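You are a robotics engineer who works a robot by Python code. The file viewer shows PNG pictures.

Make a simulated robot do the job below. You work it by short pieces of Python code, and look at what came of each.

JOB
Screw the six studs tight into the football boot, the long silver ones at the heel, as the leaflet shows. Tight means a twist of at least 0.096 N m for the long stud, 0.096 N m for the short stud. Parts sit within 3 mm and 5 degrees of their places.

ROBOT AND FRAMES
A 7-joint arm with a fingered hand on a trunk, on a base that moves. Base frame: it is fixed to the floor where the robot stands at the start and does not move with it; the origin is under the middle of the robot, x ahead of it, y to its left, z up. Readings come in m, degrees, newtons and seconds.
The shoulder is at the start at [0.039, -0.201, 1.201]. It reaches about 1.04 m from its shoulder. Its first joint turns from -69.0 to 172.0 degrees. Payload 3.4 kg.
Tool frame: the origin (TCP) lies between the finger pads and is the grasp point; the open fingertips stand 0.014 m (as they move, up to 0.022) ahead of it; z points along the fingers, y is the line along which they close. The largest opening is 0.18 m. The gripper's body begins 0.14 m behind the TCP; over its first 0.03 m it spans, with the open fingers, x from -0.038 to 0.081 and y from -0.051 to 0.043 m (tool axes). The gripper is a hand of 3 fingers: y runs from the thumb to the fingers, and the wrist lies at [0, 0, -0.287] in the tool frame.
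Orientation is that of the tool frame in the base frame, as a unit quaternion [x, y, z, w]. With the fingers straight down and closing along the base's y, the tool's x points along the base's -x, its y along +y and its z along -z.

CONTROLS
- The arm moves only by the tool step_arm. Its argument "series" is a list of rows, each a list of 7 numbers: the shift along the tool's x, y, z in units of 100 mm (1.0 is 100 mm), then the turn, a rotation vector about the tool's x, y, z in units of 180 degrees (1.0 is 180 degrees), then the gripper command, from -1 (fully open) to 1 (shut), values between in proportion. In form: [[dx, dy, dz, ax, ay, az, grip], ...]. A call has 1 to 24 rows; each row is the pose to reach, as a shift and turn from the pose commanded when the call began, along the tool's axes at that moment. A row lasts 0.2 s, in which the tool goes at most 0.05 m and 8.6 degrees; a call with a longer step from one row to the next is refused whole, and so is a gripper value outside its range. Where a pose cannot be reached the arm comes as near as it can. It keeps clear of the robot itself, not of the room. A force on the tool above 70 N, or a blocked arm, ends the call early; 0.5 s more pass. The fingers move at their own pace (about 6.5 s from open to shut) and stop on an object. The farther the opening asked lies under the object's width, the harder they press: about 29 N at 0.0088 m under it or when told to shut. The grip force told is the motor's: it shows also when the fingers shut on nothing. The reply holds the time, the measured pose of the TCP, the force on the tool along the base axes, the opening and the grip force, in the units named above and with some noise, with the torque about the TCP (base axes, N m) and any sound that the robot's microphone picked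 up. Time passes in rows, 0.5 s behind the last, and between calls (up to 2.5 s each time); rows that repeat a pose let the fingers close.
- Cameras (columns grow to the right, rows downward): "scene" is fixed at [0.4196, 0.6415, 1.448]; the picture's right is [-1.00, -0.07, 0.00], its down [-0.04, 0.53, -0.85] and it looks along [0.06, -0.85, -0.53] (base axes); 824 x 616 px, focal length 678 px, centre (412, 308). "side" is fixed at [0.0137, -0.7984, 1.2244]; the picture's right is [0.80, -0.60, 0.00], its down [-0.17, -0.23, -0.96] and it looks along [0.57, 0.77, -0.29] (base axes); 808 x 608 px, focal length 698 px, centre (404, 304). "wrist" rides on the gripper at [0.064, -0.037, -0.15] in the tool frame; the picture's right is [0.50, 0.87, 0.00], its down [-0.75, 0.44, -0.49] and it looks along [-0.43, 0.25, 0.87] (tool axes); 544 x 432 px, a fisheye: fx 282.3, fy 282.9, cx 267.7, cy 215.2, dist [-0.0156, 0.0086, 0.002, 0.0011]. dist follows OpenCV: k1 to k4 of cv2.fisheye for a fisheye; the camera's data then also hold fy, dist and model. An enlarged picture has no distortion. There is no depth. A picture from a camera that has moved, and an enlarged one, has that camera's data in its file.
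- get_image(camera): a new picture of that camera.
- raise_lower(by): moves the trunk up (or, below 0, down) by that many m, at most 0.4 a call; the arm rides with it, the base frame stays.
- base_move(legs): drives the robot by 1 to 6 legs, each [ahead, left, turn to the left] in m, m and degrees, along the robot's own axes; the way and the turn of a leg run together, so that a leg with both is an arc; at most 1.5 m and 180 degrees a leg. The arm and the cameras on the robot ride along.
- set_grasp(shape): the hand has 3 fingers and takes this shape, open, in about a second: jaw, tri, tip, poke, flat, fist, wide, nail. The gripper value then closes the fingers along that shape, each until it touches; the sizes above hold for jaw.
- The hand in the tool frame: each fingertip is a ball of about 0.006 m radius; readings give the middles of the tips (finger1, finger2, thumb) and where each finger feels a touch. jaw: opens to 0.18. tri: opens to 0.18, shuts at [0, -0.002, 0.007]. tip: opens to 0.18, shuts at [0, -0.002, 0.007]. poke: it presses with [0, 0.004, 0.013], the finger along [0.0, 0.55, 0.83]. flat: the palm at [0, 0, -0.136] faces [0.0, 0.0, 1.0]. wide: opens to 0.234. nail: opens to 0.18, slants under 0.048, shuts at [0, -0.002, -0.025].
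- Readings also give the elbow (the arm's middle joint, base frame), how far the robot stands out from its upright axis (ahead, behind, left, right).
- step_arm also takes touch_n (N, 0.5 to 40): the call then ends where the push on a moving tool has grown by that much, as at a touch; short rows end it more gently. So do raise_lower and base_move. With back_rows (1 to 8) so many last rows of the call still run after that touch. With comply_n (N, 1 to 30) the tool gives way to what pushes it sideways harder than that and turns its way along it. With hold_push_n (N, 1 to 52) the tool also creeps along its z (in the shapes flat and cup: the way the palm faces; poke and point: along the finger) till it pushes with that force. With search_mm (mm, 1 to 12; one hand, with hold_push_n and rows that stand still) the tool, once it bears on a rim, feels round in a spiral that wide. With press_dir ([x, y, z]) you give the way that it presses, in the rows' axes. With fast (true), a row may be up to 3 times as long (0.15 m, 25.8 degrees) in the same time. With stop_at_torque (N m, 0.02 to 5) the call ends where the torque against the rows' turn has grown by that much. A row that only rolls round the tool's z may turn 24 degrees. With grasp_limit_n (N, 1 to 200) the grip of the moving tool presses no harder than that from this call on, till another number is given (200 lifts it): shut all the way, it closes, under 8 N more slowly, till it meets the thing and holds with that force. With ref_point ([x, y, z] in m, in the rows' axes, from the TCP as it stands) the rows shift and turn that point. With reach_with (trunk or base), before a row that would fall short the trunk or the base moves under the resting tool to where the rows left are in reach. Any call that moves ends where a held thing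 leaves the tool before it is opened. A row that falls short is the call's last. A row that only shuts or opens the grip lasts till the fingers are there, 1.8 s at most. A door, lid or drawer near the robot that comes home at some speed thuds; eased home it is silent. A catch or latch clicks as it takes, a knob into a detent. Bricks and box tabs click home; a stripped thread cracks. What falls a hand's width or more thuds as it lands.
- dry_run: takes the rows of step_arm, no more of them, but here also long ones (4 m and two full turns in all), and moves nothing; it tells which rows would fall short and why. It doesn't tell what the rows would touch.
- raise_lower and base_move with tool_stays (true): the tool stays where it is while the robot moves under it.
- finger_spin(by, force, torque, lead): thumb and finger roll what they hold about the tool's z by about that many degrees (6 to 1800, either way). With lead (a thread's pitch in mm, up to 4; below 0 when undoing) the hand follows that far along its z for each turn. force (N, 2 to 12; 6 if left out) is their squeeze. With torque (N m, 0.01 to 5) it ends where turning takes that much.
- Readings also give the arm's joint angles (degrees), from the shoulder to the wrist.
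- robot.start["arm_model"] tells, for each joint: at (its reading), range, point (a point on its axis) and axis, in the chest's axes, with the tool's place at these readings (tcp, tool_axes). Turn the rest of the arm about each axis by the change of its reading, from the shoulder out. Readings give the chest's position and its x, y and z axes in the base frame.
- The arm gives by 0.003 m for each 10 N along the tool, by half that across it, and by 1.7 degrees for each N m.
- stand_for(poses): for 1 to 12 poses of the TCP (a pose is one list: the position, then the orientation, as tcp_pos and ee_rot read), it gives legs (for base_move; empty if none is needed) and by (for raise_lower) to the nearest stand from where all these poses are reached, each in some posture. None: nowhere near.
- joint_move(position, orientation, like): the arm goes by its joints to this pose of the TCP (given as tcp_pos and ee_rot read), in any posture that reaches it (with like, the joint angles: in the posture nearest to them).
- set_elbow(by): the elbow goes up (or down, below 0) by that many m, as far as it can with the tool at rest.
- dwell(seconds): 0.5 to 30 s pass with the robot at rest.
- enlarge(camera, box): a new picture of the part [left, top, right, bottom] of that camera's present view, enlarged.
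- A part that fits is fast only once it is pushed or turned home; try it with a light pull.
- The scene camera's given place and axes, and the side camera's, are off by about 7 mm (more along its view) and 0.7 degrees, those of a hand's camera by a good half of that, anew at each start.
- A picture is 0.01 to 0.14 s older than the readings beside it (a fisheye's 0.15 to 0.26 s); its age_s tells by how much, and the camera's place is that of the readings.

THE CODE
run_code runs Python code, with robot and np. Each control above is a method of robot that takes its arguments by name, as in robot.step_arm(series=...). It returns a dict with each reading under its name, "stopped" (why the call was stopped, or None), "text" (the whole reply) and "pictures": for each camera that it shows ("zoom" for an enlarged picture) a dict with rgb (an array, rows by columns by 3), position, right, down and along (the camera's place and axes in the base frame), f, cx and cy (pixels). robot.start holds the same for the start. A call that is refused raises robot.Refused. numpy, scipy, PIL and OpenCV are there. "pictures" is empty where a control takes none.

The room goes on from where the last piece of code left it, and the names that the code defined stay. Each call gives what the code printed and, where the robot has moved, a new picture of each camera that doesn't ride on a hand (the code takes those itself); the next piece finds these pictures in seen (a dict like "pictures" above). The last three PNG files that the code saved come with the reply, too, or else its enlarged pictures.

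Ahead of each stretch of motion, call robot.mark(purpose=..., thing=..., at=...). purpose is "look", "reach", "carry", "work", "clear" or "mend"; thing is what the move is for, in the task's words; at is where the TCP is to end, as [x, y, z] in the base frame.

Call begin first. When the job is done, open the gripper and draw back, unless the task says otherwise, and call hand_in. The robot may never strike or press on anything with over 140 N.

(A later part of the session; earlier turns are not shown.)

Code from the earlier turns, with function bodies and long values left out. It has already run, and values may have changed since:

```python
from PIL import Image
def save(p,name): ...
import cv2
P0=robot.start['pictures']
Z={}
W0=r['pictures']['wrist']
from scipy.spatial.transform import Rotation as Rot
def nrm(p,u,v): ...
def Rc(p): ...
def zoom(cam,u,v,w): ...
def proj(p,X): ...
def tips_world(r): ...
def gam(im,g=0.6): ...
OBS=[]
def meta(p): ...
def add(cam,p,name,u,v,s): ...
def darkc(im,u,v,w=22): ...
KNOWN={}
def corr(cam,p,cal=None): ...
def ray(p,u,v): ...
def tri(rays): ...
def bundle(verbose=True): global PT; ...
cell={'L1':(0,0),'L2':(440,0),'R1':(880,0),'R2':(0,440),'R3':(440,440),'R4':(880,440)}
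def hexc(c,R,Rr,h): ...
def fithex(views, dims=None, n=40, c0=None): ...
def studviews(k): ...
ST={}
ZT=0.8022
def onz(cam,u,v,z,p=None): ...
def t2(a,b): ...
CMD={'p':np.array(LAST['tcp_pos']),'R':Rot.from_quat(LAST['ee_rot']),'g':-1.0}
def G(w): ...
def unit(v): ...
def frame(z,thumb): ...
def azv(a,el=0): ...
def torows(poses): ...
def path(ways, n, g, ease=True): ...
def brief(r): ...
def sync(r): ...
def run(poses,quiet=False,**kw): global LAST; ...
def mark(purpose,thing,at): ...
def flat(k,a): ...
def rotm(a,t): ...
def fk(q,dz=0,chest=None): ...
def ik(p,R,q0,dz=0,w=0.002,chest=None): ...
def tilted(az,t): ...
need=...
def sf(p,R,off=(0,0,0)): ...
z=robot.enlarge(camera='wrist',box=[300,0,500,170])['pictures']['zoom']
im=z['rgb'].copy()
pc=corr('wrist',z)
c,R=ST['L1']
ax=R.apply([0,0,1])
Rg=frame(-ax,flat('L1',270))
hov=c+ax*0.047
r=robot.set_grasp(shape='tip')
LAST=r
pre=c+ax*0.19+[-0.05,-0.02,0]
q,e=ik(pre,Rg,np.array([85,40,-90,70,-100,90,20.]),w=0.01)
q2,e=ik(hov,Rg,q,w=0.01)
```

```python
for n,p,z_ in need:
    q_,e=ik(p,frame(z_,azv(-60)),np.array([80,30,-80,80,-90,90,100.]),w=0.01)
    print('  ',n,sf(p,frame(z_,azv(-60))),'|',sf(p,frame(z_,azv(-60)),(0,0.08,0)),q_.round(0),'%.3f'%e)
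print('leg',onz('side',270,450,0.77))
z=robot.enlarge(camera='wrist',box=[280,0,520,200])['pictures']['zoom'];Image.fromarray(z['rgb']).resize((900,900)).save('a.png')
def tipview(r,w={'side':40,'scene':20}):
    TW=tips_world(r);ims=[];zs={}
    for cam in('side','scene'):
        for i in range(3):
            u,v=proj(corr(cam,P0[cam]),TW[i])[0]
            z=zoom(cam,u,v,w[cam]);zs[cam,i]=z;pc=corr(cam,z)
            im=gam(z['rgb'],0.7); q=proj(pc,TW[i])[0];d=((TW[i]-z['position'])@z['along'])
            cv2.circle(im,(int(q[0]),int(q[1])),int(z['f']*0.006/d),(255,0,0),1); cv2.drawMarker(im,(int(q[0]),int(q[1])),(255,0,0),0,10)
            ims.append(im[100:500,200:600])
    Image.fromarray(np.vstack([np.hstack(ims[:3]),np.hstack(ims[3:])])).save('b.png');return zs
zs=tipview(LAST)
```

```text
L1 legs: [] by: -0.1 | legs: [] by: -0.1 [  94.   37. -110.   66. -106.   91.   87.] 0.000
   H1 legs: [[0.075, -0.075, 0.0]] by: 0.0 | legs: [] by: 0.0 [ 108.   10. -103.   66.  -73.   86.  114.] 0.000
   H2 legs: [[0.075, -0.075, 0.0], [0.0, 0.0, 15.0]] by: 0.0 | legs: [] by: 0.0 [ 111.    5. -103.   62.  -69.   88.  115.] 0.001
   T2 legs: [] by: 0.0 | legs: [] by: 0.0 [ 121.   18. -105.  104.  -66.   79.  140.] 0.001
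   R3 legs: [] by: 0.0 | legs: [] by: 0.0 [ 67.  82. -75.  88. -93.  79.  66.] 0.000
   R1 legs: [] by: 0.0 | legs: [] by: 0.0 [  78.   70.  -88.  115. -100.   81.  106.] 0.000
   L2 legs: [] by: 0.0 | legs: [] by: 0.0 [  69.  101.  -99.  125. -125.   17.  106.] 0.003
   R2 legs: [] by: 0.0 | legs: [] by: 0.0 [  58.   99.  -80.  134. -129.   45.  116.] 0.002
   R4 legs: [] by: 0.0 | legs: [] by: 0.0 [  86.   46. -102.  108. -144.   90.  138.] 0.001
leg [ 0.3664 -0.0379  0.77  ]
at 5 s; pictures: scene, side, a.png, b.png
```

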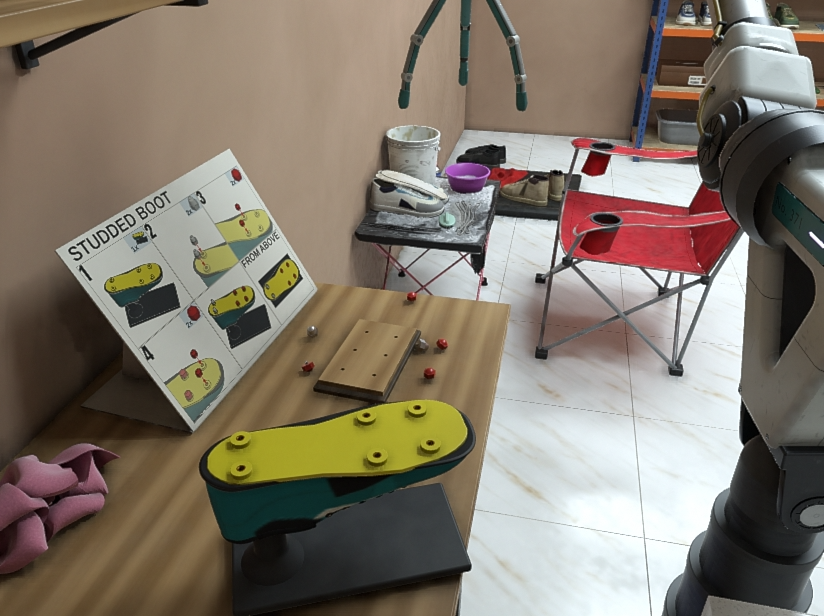

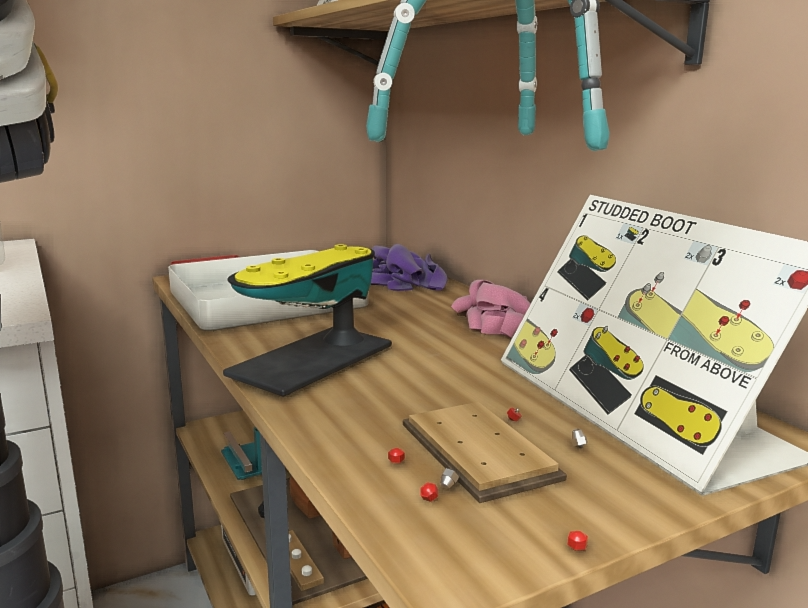

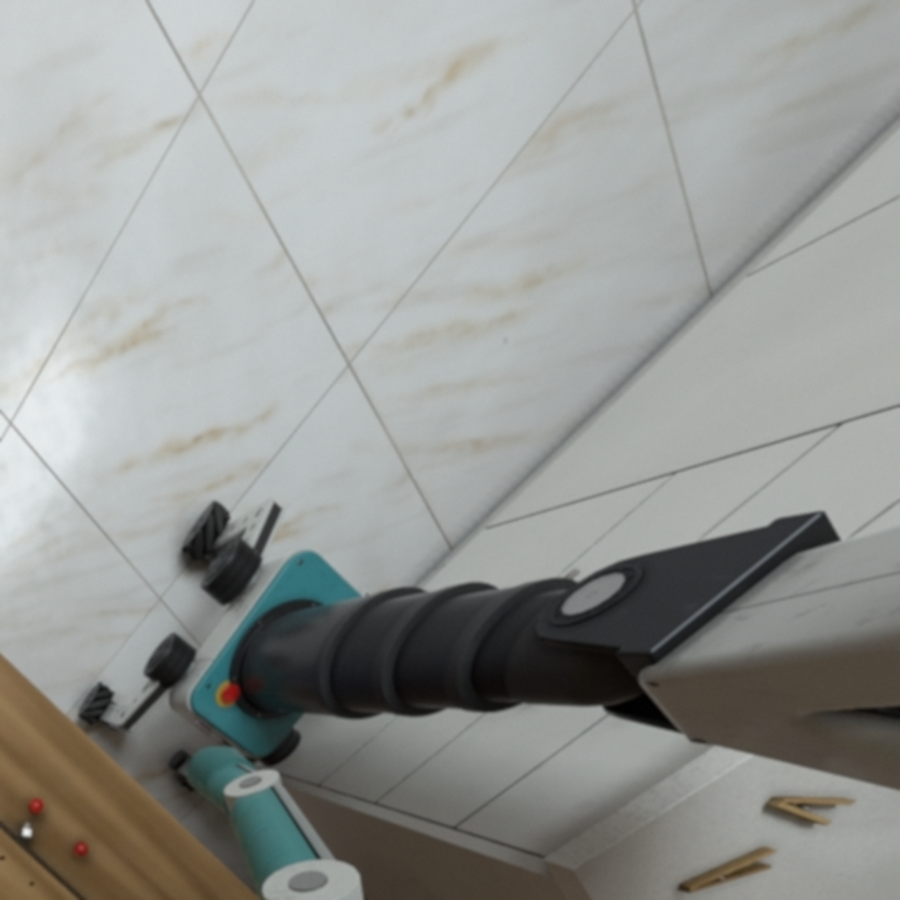

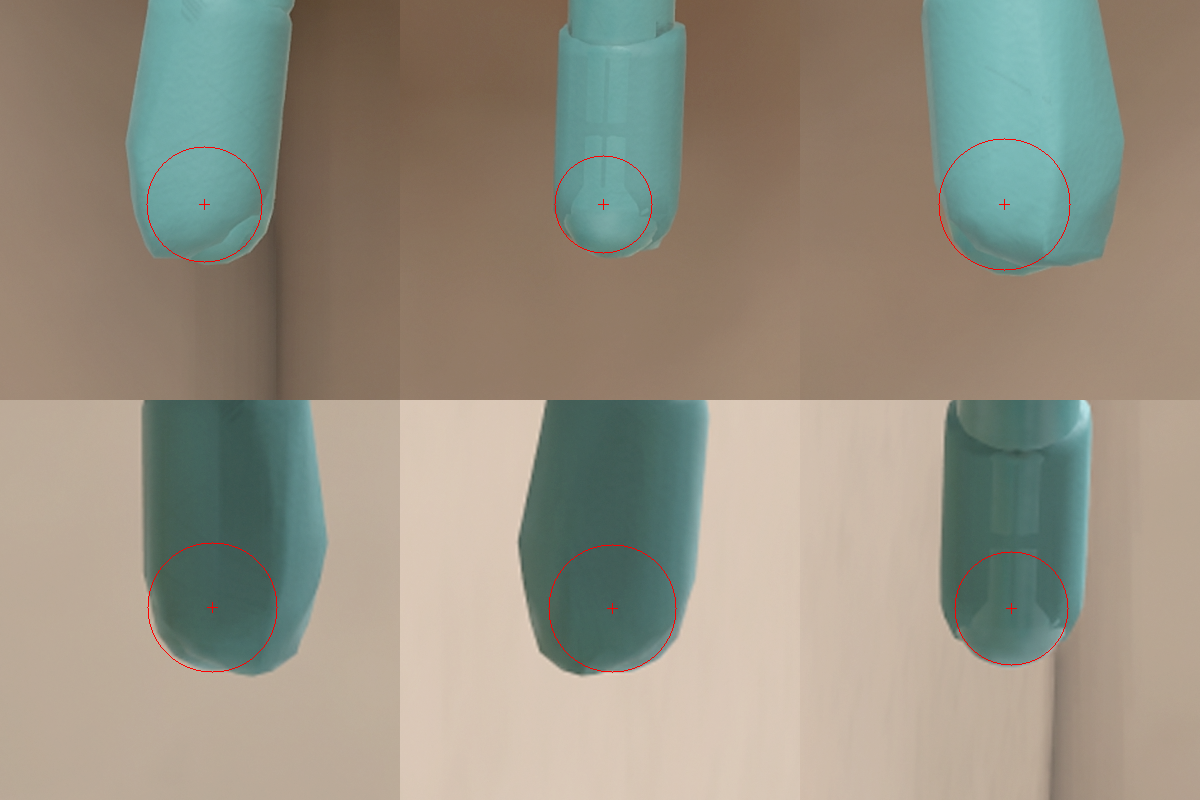

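```python
mark('reach','long silver stud',hov)
r=robot.joint_move(position=[float(x) for x in pre],orientation=[float(x) for x in Rg.as_quat()],like=[float(x) for x in q]);LAST=r;print(r['text'])
CMD['p'],CMD['R']=pre.copy(),Rg
print(np.array(r['tcp_pos'])-pre)
if r['stopped']: sync(r)
for k in('H1','H2'):
    Rv=frame([0,0,-1],azv(-60))
    print(k,robot.dry_run(series=torows([(c+ax*0.012,Rg,0),(c+ax*0.15,Rg,0),(PT[k]+[0,-0.12,0.06],Rv,0),(PT[k]+[0,0,0.05],Rv,0),(PT[k]+[0,0,0.01],Rv,0)]))['text'])
```

```text
clock: 10.5
tcp_pos: [0.6186, -0.2359, 0.9749]
ee_rot: [-0.68, 0.682, -0.155, -0.219]
ft_force: [-0.1, 0.3, -0.3]
moment: [0.03, 0.01, 0.0]
grip_width: 0.1801
grasp_force: 0.0
shape: tip
fingertips: [[0.0825, 0.0479, 0.0069], [-0.0834, 0.0477, 0.0067], [0.0008, -0.0968, 0.0067]]
joint angles: [116.3, 33.1, -120.7, 79.0, -88.7, 100.4, 38.8]
elbow: [0.3885, -0.3217, 1.3144]
trunk travel left (down, up): [-0.309, 0.234]
robot x, y, heading: [0.0298, 0.0663, -0.3]
stands out: [0.704, 0.285, 0.26, 0.479]
chest position: [0.0547, 0.0617, 1.2001]
chest axes: [[0.9976, 0.0002, -0.0698], [0.0001, 1.0, 0.0039], [0.0698, -0.0039, 0.9976]]
stops so far: 1
[ 0.0008 -0.0008  0.0013]
H1 every row is in reach
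fingertips at the last pose, as now bent (base frame): [[0.532, 0.133, 0.978], [0.675, 0.216, 0.978], [0.676, 0.05, 0.978]]
H2 every row is in reach
fingertips at the last pose, as now bent (base frame): [[0.519, 0.175, 0.978], [0.663, 0.258, 0.978], [0.663, 0.092, 0.978]]
at 10 s; pictures: scene, side
```

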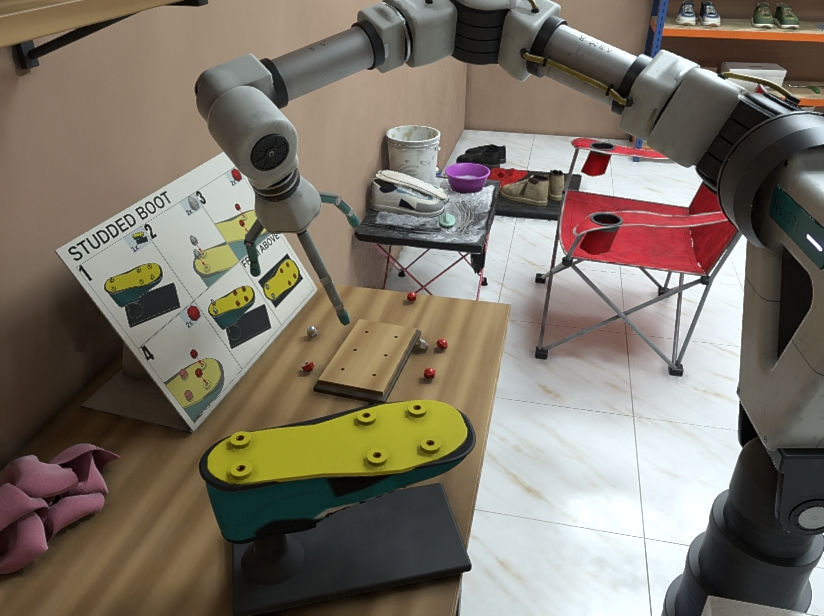

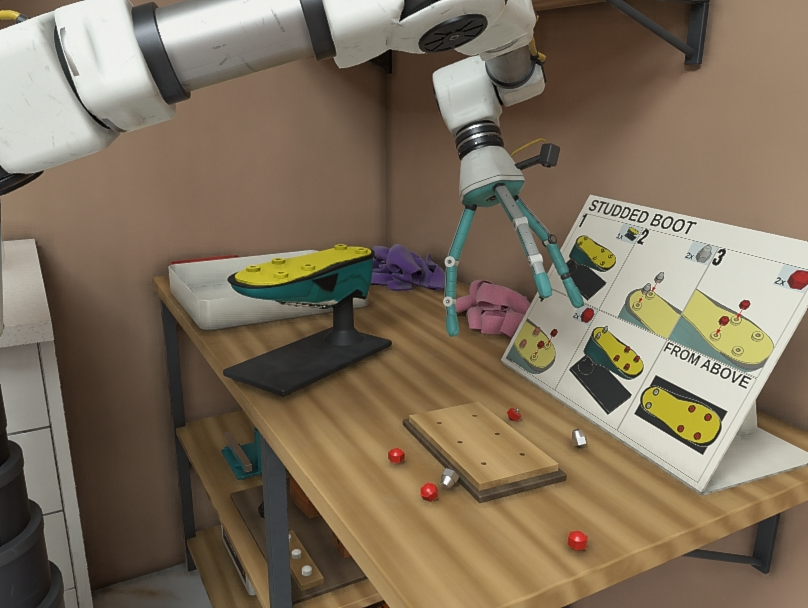

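```python
def fishproj(p,X):
    q=(X-p['position'])@Rc(p);r_=np.hypot(q[0],q[1]);th=np.arctan2(r_,q[2]);k=p['dist']
    td=th*(1+k[0]*th**2+k[1]*th**4+k[2]*th**6+k[3]*th**8)
    return np.array([p['cx']+p['f']*td*q[0]/r_,p['cy']+p['fy']*td*q[1]/r_])
def look(cam,X,half):
    # enlarged view about world point X, half-height in m
    if cam=='wrist':
        p=robot.get_image(camera='wrist')['pictures']['wrist'];u,v=fishproj(corr(cam,p),X)
        w=max(p['f']*half/np.linalg.norm(X-p['position']),8)
        return robot.enlarge(camera=cam,box=[float(max(u-w,0)),float(max(v-w,0)),float(min(u+w,544)),float(min(v+w,432))])['pictures']['zoom']
    p=corr(cam,P0[cam]);u,v=proj(p,X)[0];return zoom(cam,u,v,p['f']*half/((X-p['position'])@p['along']))
def addholes(z,names=('a0','a1','a2','b0','b1','b2'),w=14,s=1.0):
    for k in names:
        q=proj(corr('wrist',z),PT[k])[0]
        try:
            cc=darkc(z['rgb'],*q,w)+.5;print(k,cc-q)
            if np.linalg.norm(cc-q)<w*0.6: add('wrist',z,k,cc[0],cc[1],s)
        except Exception as e: print(k,'no')
def views(X,half=0.025,tips=True,name='a.png',marks=(),cams=('side','scene','wrist'),r=None):
    V={};ims=[]
    for cam in cams:
        z=look(cam,X,half);h,w=z['rgb'].shape[:2];ox,oy=(w-544)//2,(h-544)//2
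        z=dict(z);z['rgb']=np.ascontiguousarray(z['rgb'][oy:oy+544,ox:ox+544]);z['cx']-=ox;z['cy']-=oy
        V[cam]=z;pc=corr(cam,z);im=gam(z['rgb'],0.75)
        if tips:
            for T in tips_world(r or LAST):
                q=proj(pc,T)[0];d=(T-pc['position'])@pc['along']
                cv2.circle(im,(int(q[0]),int(q[1])),int(z['f']*0.006/d),(255,0,255),1)
        for M in marks:
            q=proj(pc,M)[0];cv2.drawMarker(im,(int(q[0]),int(q[1])),(0,0,255),0,8)
        ims.append(im)
    Image.fromarray(np.hstack(ims)).save(name);return V
zb1=look('wrist',(PT['a1']+PT['b1'])/2,0.08);save(zb1,'c.png')
r=run(path([(c+ax*0.085,Rg),(hov,Rg)],24,G(0.026)))
T,B=hexc(*ST['L1'],0.00981,0.0085)
```

```text
clock: 15.8
tcp_pos: [0.6559, -0.2875, 0.8523]
ee_rot: [-0.68, 0.682, -0.155, -0.219]
ft_force: [1.4, 0.2, -0.1]
moment: [-0.02, 0.02, -0.04]
grip_width: 0.0248
grasp_force: 0.0
shape: tip
fingertips: [[0.017, 0.0099, 0.0079], [-0.0172, 0.0104, 0.0071], [-0.0005, -0.0193, 0.0082]]
joint angles: [104.3, 32.7, -122.9, 67.8, -94.6, 89.6, 33.7]
joints allow a turn about the tool's z of: [140.0, -200.0]
stops so far: 1
stopped: None
err mm [0.0081 0.4199 1.1918] deg [-0.0123  0.2676 -0.1076]
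at 16 s; pictures: scene, side, c.png
```

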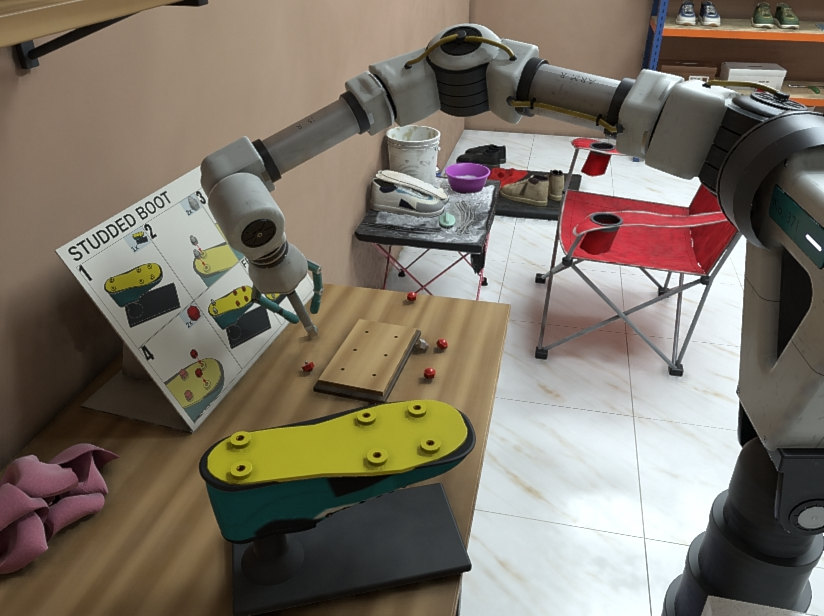

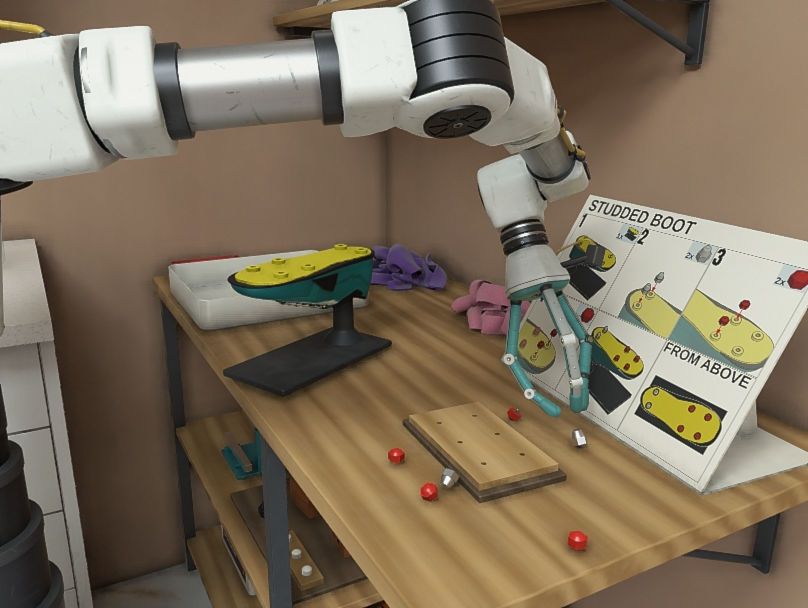

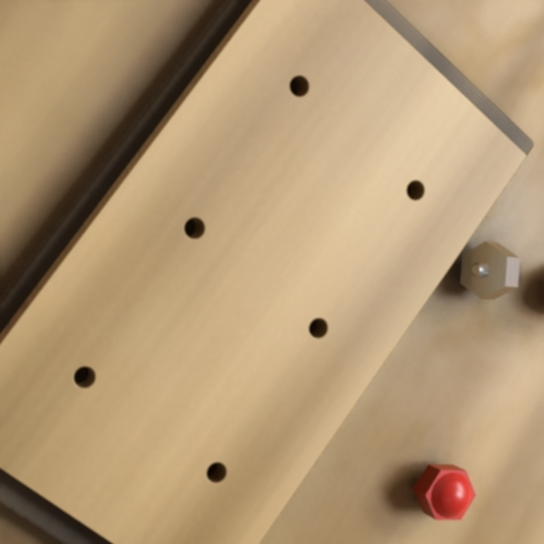

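```python
r0=robot.get_image(camera='wrist');print({k:v for k,v in r0.items() if k!='pictures'});save(r0['pictures']['wrist'],'b.png')
V=views(c+ax*0.03,0.055,marks=list(T))
print(robot.dry_run(series=[[0,0,0,0,0,0,G(0.026)]])['text'])
```

```text
{'stopped': None, 'text': 'taken', 'taken': ''}
every row is in reach
fingertips at the last pose, as now bent (base frame): [[0.646, -0.306, 0.854], [0.645, -0.277, 0.837], [0.674, -0.292, 0.843]]
at 16 s; pictures: scene, side, b.png, a.png
```

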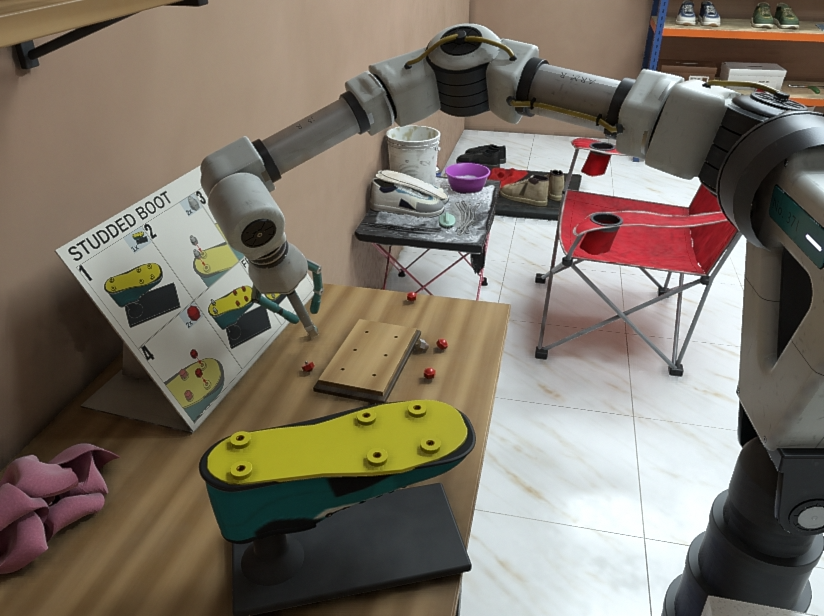

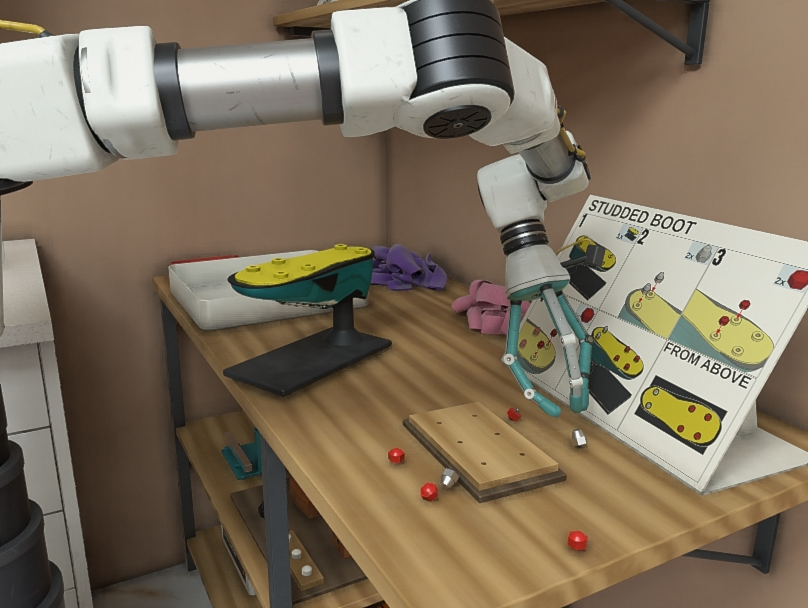

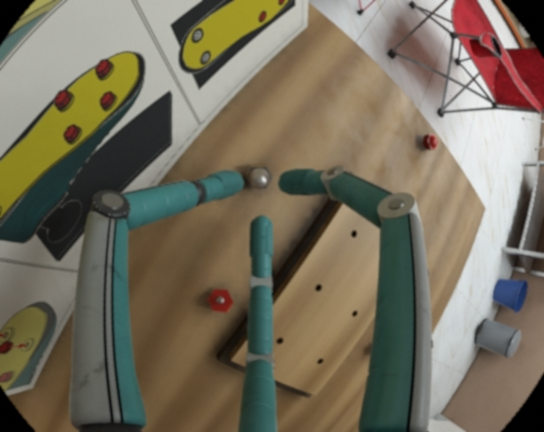

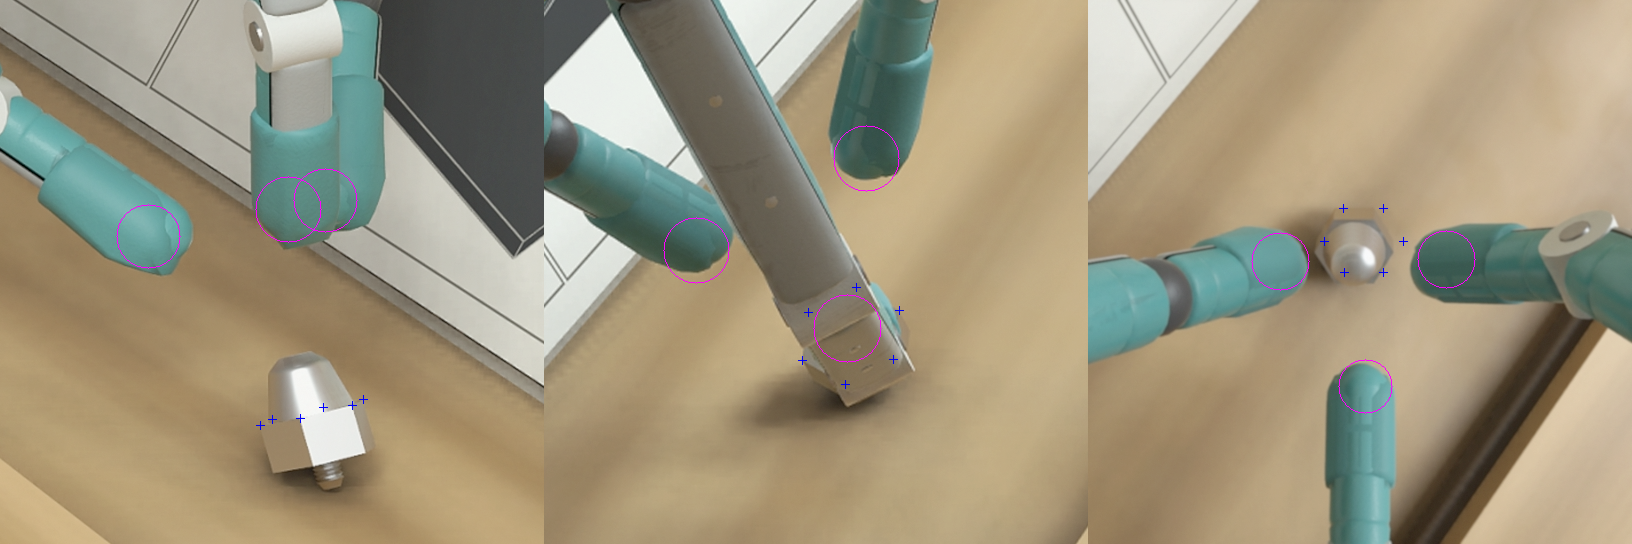

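```python
zb2=look('wrist',(PT['a1']+PT['b1'])/2,0.075);save(zb2,'c.png')
addholes(zb1,w=22);addholes(zb2,w=22)
zs=tipview(LAST,w={'side':18,'scene':13})
TWn=tips_world(LAST)
zw=[look('wrist',T_,0.012) for T_ in TWn]
ims=[]
for z,T_ in zip(zw,TWn):
    pc=corr('wrist',z);im=gam(z['rgb'],0.7);q=proj(pc,T_)[0];d=(T_-pc['position'])@pc['along'];print(q,z['f']*0.006/d)
    cv2.circle(im,(int(q[0]),int(q[1])),int(z['f']*0.006/d),(255,0,255),1);ims.append(im)
Image.fromarray(np.hstack(ims)).save('a.png')
```

```text
a0 [ 1.2264 -1.6048]
a1 [ 2.2088 -0.9793]
a2 [ 1.654  -1.1259]
b0 [ 2.111  -1.4942]
b1 [ 2.6558 -2.2502]
b2 [ 2.3885 -1.5786]
a0 [0.1383 0.0205]
a1 [-6.5257  6.1735]
a2 [-6.3097  5.8379]
b0 [ 1.1552 -0.9066]
b1 [ 1.2171 -1.2537]
b2 [-6.4555  7.0773]
[270.0842 273.9398] 71.21101617313082
[272.162  271.3545] 65.88469301730245
[274.2674 274.9438] 71.01041383679582
at 16 s; pictures: c.png, b.png, a.png
```

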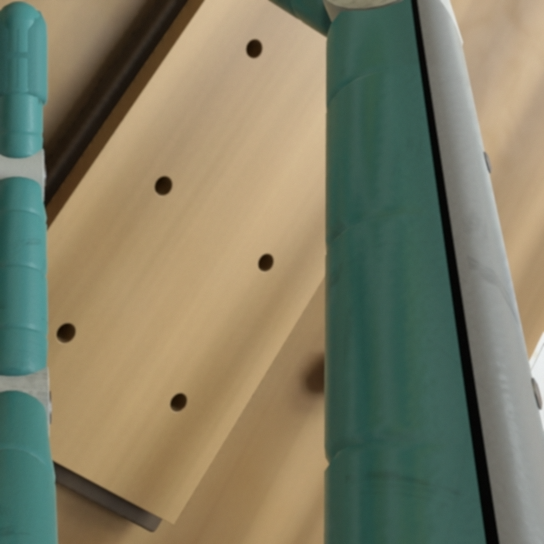

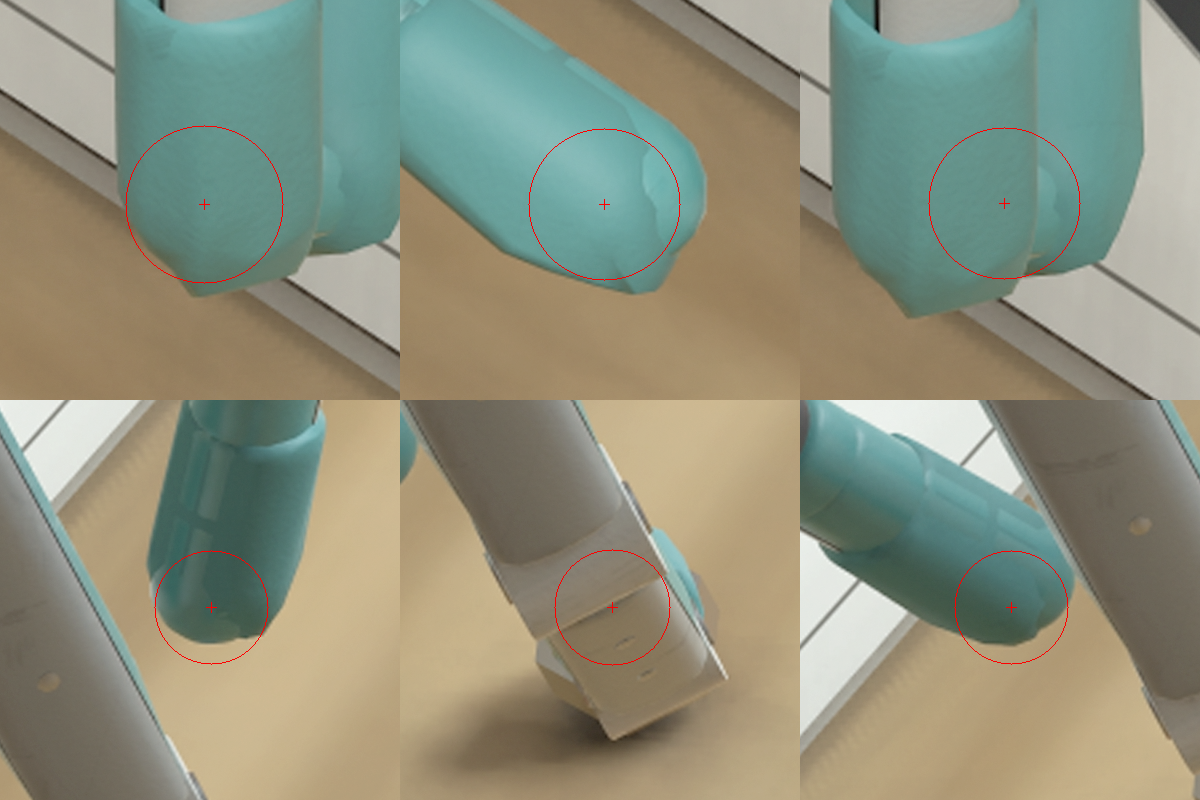

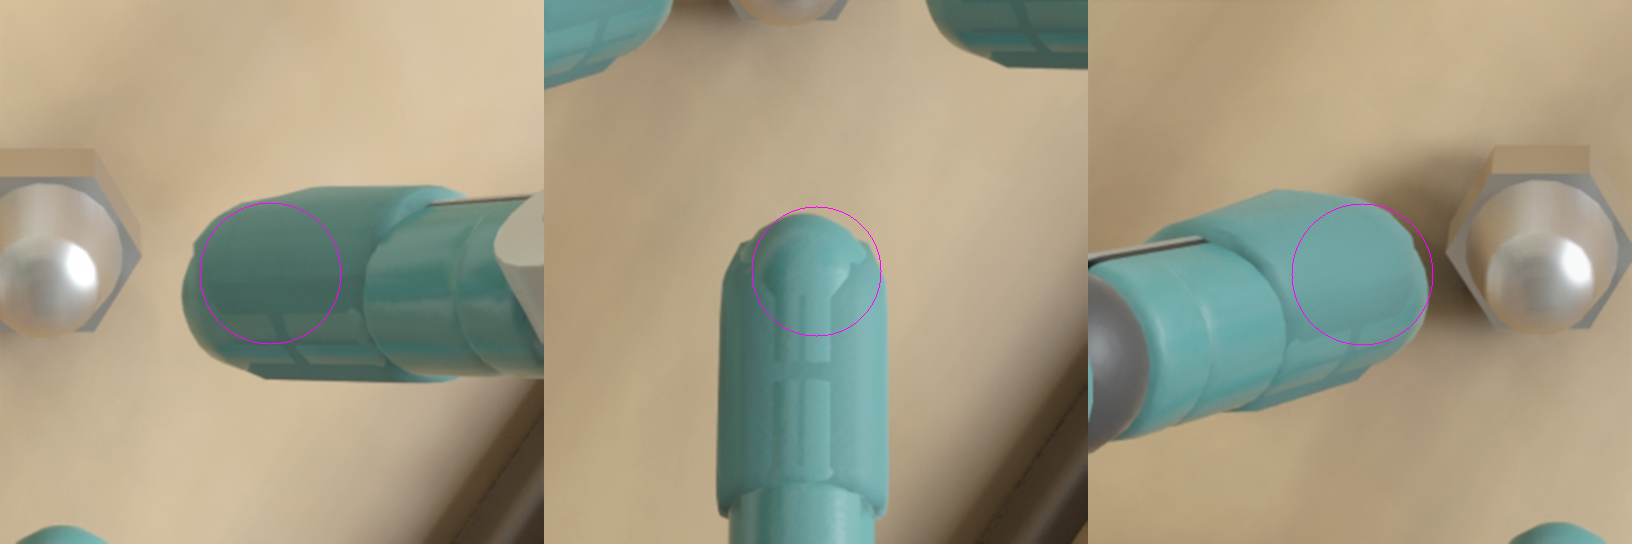

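```python
OBS[:]=OBS[:-12]
def darkc(im,u,v,w=22):
    u0,v0=max(int(u)-w,0),max(int(v)-w,0)
    g=im[v0:v0+2*w+1,u0:u0+2*w+1,0].astype(float)
    bg=np.median(g); m=(g<bg*0.68).astype(np.uint8)
    n,l,st,cc=cv2.connectedComponentsWithStats(m)
    cc=cc[1:]+[u0,v0];return cc[np.argmin(np.linalg.norm(cc-[u,v],axis=1))]
addholes(zb1,w=36,s=1.5);addholes(zb2,('a1','a2','b0','b1','b2'),w=28,s=1.5)
for i in range(3): KNOWN['tb%d'%i]=TWn[i]
for i,(u,v,s) in enumerate([(253,297,6),(260,280,4),(269,293,7)]): add('wrist',zw[i],'tb%d'%i,u,v,s)
add('side',zs['side',1],'tb1',431,291,6)
add('scene',zs['scene',0],'tb0',411,288,5);add('scene',zs['scene',2],'tb2',419,286,5)
top=ST['L1'][0]+ax*0.00425
for cam in('side','scene'):
    add(cam,Z[cam,'L1'],'L1top',*proj(corr(cam,Z[cam,'L1']),top)[0],1.0)
add('wrist',zw[2],'L1top',1542.5-1088,251.5,2)
def refit():
    global ZT
    for k in cell:
        c_,R_,d,e=fithex(studviews(k),dims=(0.009815,0.0085),n=8)
        R_=min([R_*Rot.from_rotvec([0,0,np.pi/3*i]) for i in range(6)],key=lambda x:(x.inv()*ST[k][1]).magnitude())
        print(k,c_,(c_-ST[k][0])*1000,'%.2f'%e);ST[k]=(c_,R_)
    ZT=ST['R1'][0][2]-0.00925;print(ZT)
bundle();refit()
```

```text
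a0 [-9.3003  7.6553]
a1 [-9.7299  8.0075]
a2 [-10.1626   8.4141]
b0 [-10.1735   7.8405]
b1 [-10.6927   8.2676]
b2 [-11.014    8.9161]
a1 [-6.7516  6.1651]
a2 [-6.2553  5.7442]
b0 [-7.33    7.2979]
b1 [-6.9261  7.0947]
b2 [-6.4561  6.9687]
cost 25.331868081496363 148
{'side': array([-0.0046,  0.0001, -0.0027, -0.0024,  0.005 , -0.0032]), 'scene': array([ 0.0004,  0.0011, -0.0064,  0.0068,  0.0067,  0.0004]), 'wrist': array([ 0.0032, -0.0033, -0.001 ,  0.0032,  0.0051,  0.0028])}
H1 [0.6282 0.1372 0.9746] [0.69   0.5139 0.5041]
H2 [0.6153 0.1795 0.9747] [0.7462 0.543  0.5177]
L1top [ 0.6526 -0.3076  0.8131] [0.2003 0.2274 0.2999]
M1 [0.5038 0.0927 0.9746] [0.6632 0.5234 0.4962]
M2 [0.4856 0.1521 0.9747] [0.7436 0.5741 0.5171]
T1 [0.4503 0.0762 0.9746] [0.6577 0.5449 0.4939]
T2 [0.4335 0.1309 0.9747] [0.7317 0.5936 0.5142]
a0 [ 0.5072 -0.291   0.8188] [0.2113 0.2371 0.2967]
a1 [ 0.5193 -0.2371  0.8188] [0.2306 0.2374 0.3005]
a2 [ 0.5313 -0.1832  0.8188] [0.2684 0.246  0.307 ]
b0 [ 0.558  -0.3024  0.8188] [0.2048 0.2235 0.2945]
b1 [ 0.57   -0.2485  0.8188] [0.2183 0.2262 0.2992]
b2 [ 0.5822 -0.1947  0.8188] [0.2521 0.2352 0.3053]
wrist tip1 [-0.91    1.6651]
wrist tb0 [ 1.191  -2.1565]
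L1 [ 0.6523 -0.3097  0.8094] [ 0.3028  2.1381 -1.4642] 1.01
L2 [ 0.4655 -0.2805  0.8115] [-0.19    2.1524 -1.2303] 1.34
R1 [ 0.4471 -0.2053  0.8103] [-0.205   2.5551 -1.138 ] 1.22
R2 [ 0.4298 -0.2883  0.8097] [-0.2849  2.1292 -1.1717] 1.68
R3 [ 0.491  -0.4401  0.8101] [-0.2122  1.4723 -1.3037] 1.26
R4 [ 0.6401 -0.2099  0.8098] [ 0.3266  2.5796 -1.3622] 0.92
0.801025603322117
at 16 s; pictures: none, as the robot has not moved
```

```python
GC=np.array([-0.0002,0.0003,0.0077])
def errs(r=None):
    r=r or LAST
    return np.array(r['tcp_pos'])-CMD['p'],Rot.from_quat(r['ee_rot'])*CMD['R'].inv()
c,R=ST['L1'];ax=R.apply([0,0,1]);Rg=frame(-ax,flat('L1',270))
e,eR=errs()
tgt=c+ax*0.0058-Rg.apply(GC)
mark('reach','long silver stud',tgt)
Rc_=eR.inv()*Rg
ps=path([(tgt-e+ax*0.015,Rc_),(tgt-e,Rc_)],8,G(0.021))
r=run(ps+[ps[-1]]*2)
print('want',tgt,'tips over table',(tips_world(r)[:,2]-ZT)*1000,'in stud',R.inv().apply(tips_world(r)-c)*1000)
T,B=hexc(*ST['L1'],0.00981,0.0085)
V=views(c+ax*0.005,0.026,marks=list(T))
```

```text
clock: 17.9
tcp_pos: [0.6537, -0.3026, 0.8194]
ee_rot: [-0.68, 0.683, -0.157, -0.215]
ft_force: [-0.7, 0.0, -1.4]
mean force: [-0.29, 0.04, 0.13]
moment: [-0.02, 0.0, 0.01]
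grip_width: 0.0213
grasp_force: 0.0
shape: tip
fingertips: [[0.0148, 0.0085, 0.0076], [-0.0137, 0.009, 0.0071], [0.0, -0.0159, 0.0076]]
joint angles: [101.9, 33.3, -124.6, 66.9, -95.4, 85.7, 33.9]
joints allow a turn about the tool's z of: [140.0, -200.0]
stops so far: 1
stopped: None
err mm [-0.0215  0.8884 -0.459 ] deg [-0.0405 -0.0001 -0.1363]
want [ 0.6537 -0.3031  0.8211] tips over table [20.0231  6.0322 10.6124] in stud [[-13.7374   8.1182   4.6913]
 [ 14.7641   8.5392   5.1799]
 [  0.9933 -16.3235   4.7782]]
at 18 s; pictures: scene, side, a.png
```

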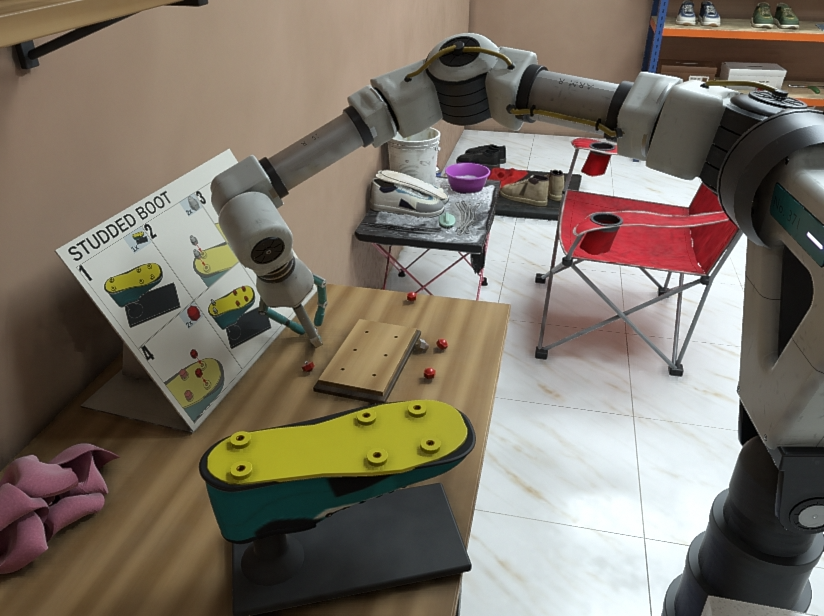

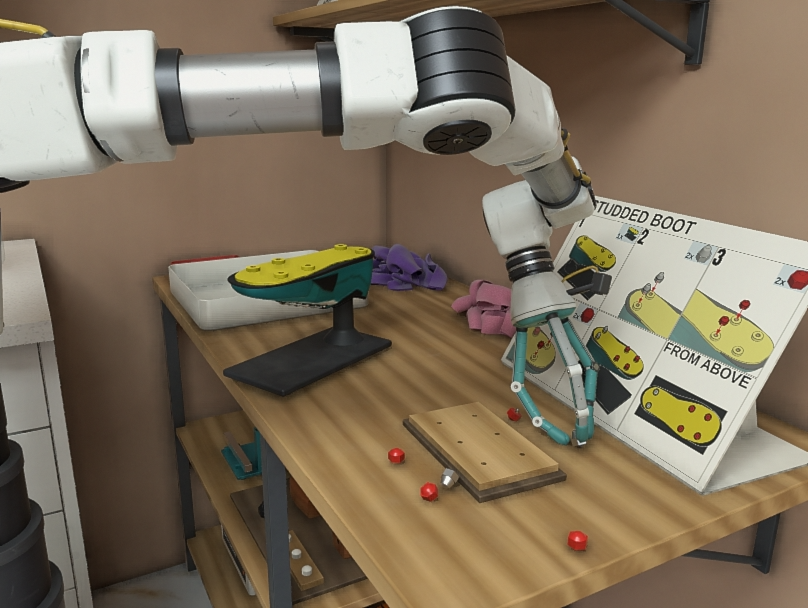

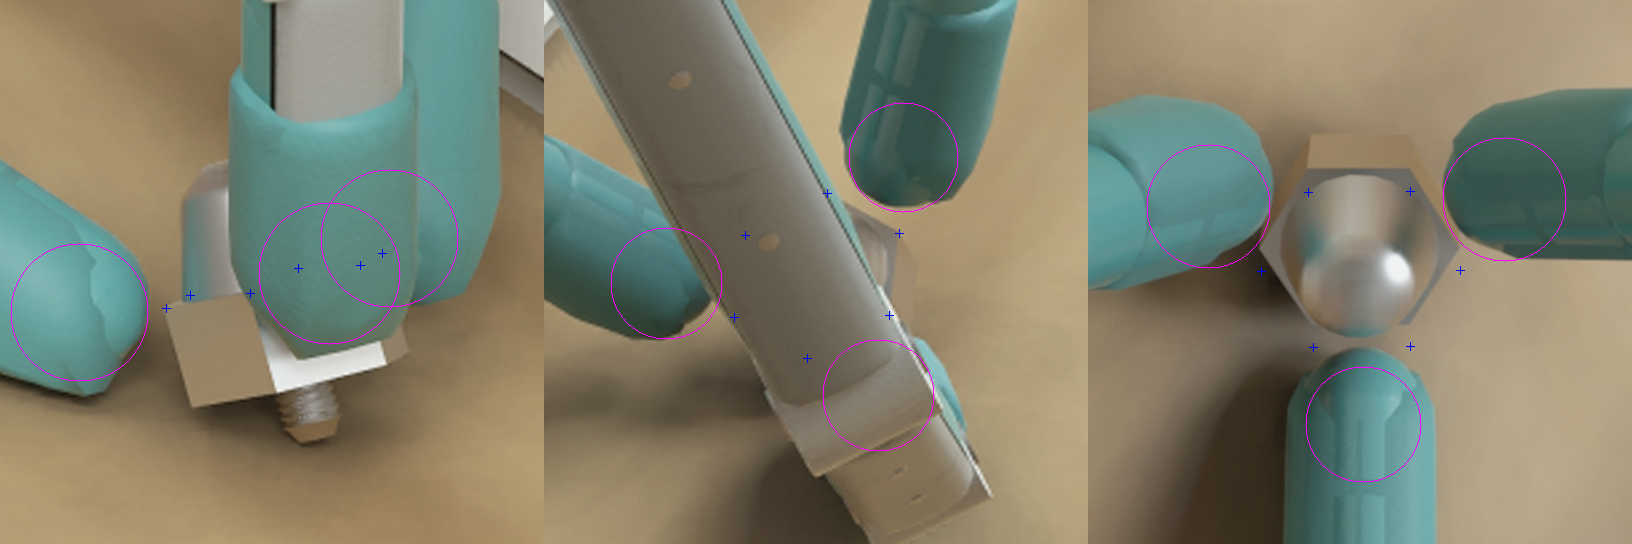

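```python
for i in range(3):
    p=robot.get_image(camera='wrist')['pictures']['wrist'];Rm=Rot.from_quat(LAST['ee_rot'])
    print(Rm.inv().apply(p['position']-LAST['tcp_pos']),Rm.inv().apply(p['along']))
print(meta(V['wrist']))
p1=CMD['p']-ax*0.0008
r=run([(p1,CMD['R'],1.0)]*5,grasp_limit_n=7)
print('in stud',R.inv().apply(tips_world(r)-c)*1000)
V=views(c+ax*0.005,0.026,marks=list(T))
```

```text
[ 0.0649 -0.0376 -0.1513] [-0.4243  0.2479  0.8709]
[ 0.0649 -0.0376 -0.1513] [-0.4243  0.2479  0.8709]
[ 0.0649 -0.0376 -0.1513] [-0.4243  0.2479  0.8709]
{'position': array([ 0.7044, -0.2828,  0.9793]), 'right': array([-0.8544, -0.4065,  0.3238]), 'down': array([-0.406 ,  0.911 ,  0.0723]), 'along': array([-0.3243, -0.0696, -0.9434]), 'f': 1788.8, 'cx': 310.7, 'cy': 369.7, 'age_s': 0.196}
clock: 19.5
tcp_pos: [0.6535, -0.3025, 0.8213]
ee_rot: [-0.679, 0.683, -0.158, -0.216]
ft_force: [-1.5, 1.3, 3.8]
mean force: [-0.57, 1.5, 3.98]
moment: [-0.02, 0.02, -0.03]
grip_width: 0.016
grasp_force: 7.4
shape: tip
fingertips: [[0.0103, 0.0056, 0.0061], [-0.008, 0.005, 0.006], [0.0003, -0.0084, 0.005]]
touch: [[0.0083, 0.0057, 0.0124], [-0.0068, 0.0056, 0.0119], [0.0003, -0.0075, 0.0073]]
joint angles: [101.9, 33.4, -124.6, 66.8, -95.4, 85.8, 33.7]
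joints allow a turn about the tool's z of: [140.0, -200.0]
stops so far: 1
stopped: None
err mm [-0.1543  1.3937  2.1275] deg [-0.2214 -0.0179 -0.208 ]
in stud [[-10.128    5.5879   7.8986]
 [  8.1695   4.909    7.939 ]
 [ -0.1849  -8.4516   9.0117]]
at 20 s; pictures: scene, side, a.png
```

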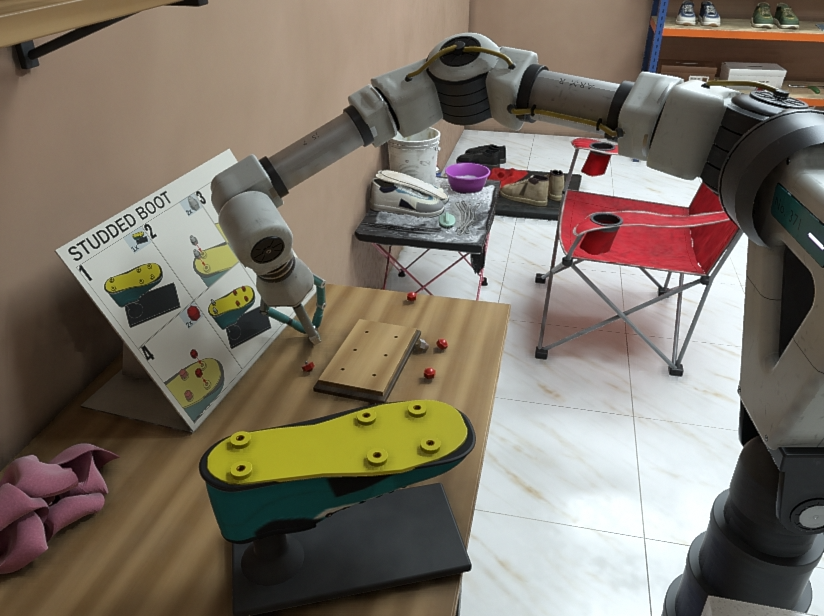

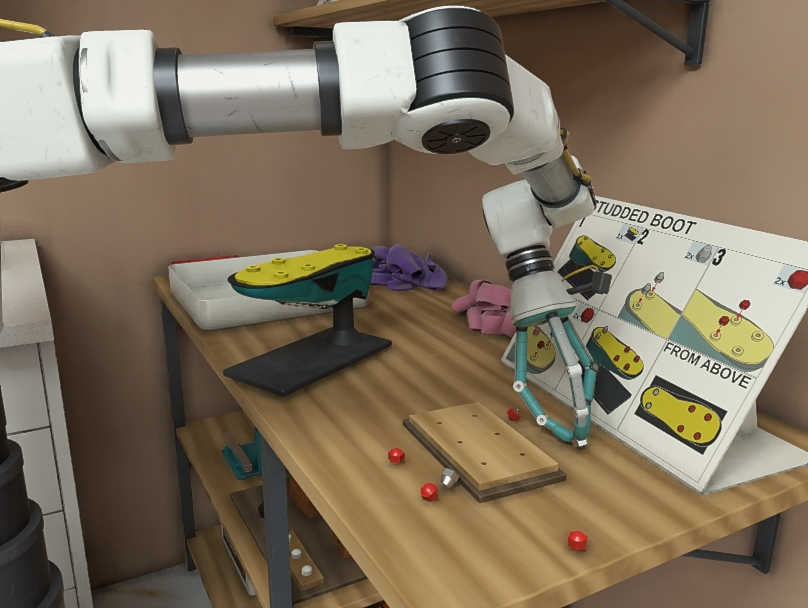

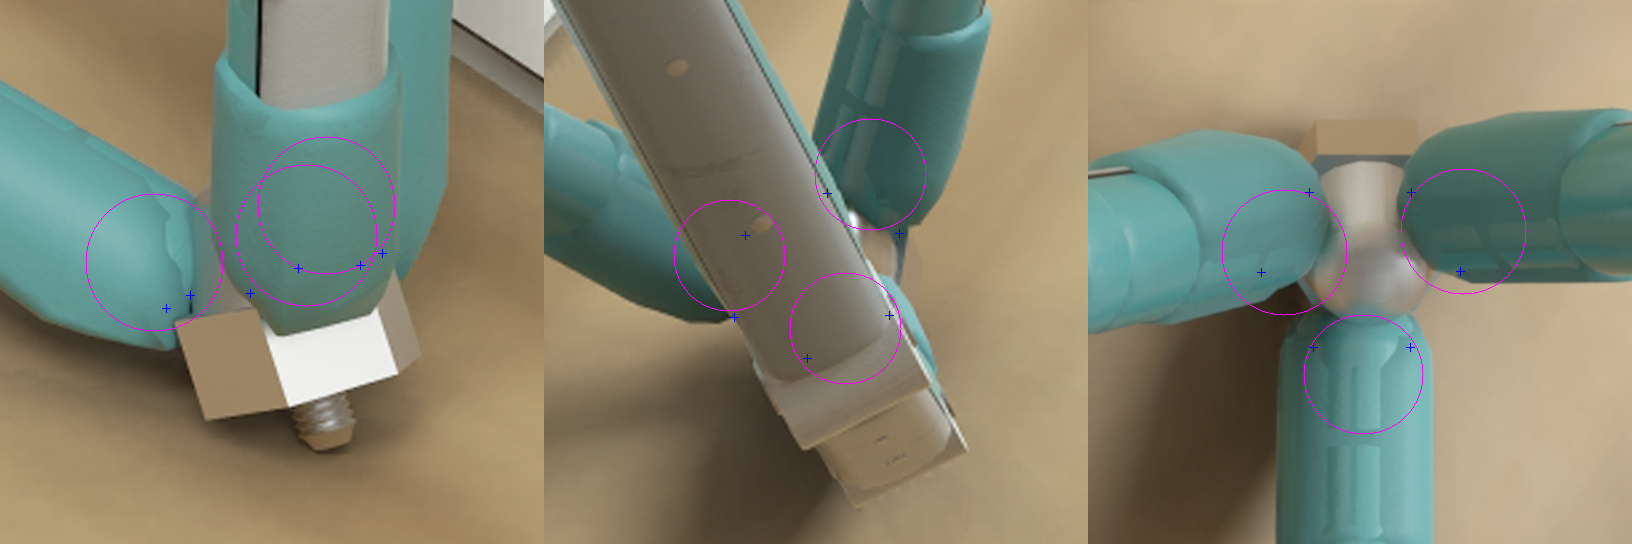

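```python
R0_=Rot.from_quat(robot.start['ee_rot']);MOUNT=R0_.inv().apply(W0['position']-robot.start['tcp_pos']);print(MOUNT)
def camcheck():
    p=robot.get_image(camera='wrist')['pictures']['wrist'];Rm=Rot.from_quat(LAST['ee_rot'])
    print('cam in tool',Rm.inv().apply(p['position']-LAST['tcp_pos']),Rm.inv().apply(p['along']))
camcheck()
mark('carry','long silver stud',PT['H2']+[0,0,0.02])
p0=CMD['p'].copy()
r=run([(p0+ax*d,CMD['R'],1.0) for d in(0.002,0.005,0.010,0.017,0.025,0.031,0.035)])
camcheck()
V=views(c+ax*0.035,0.03)
```

```text
[ 0.0636 -0.0358 -0.1506]
cam in tool [ 0.0653 -0.0383 -0.1508] [-0.4271  0.2469  0.8699]
clock: 21.3
tcp_pos: [0.657, -0.2863, 0.8488]
ee_rot: [-0.68, 0.683, -0.157, -0.215]
ft_force: [-0.1, -0.1, -0.2]
moment: [0.01, 0.03, 0.02]
grip_width: 0.0154
grasp_force: 6.5
shape: tip
fingertips: [[0.0104, 0.0054, 0.0064], [-0.0083, 0.004, 0.0059], [0.0002, -0.0098, 0.0054]]
touch: [[0.0089, 0.0047, 0.0125], [-0.0074, 0.0056, 0.0123], [-0.0003, -0.0065, 0.007]]
joint angles: [104.2, 32.6, -123.6, 68.0, -94.4, 88.6, 34.3]
joints allow a turn about the tool's z of: [140.0, -200.0]
stops so far: 1
stopped: None
err mm [ 0.4076 -0.1371 -0.4056] deg [-0.0405 -0.0001 -0.1363]
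cam in tool [ 0.0639 -0.0363 -0.1513] [-0.4244  0.2477  0.8709]
at 21 s; pictures: scene, side, a.png
```

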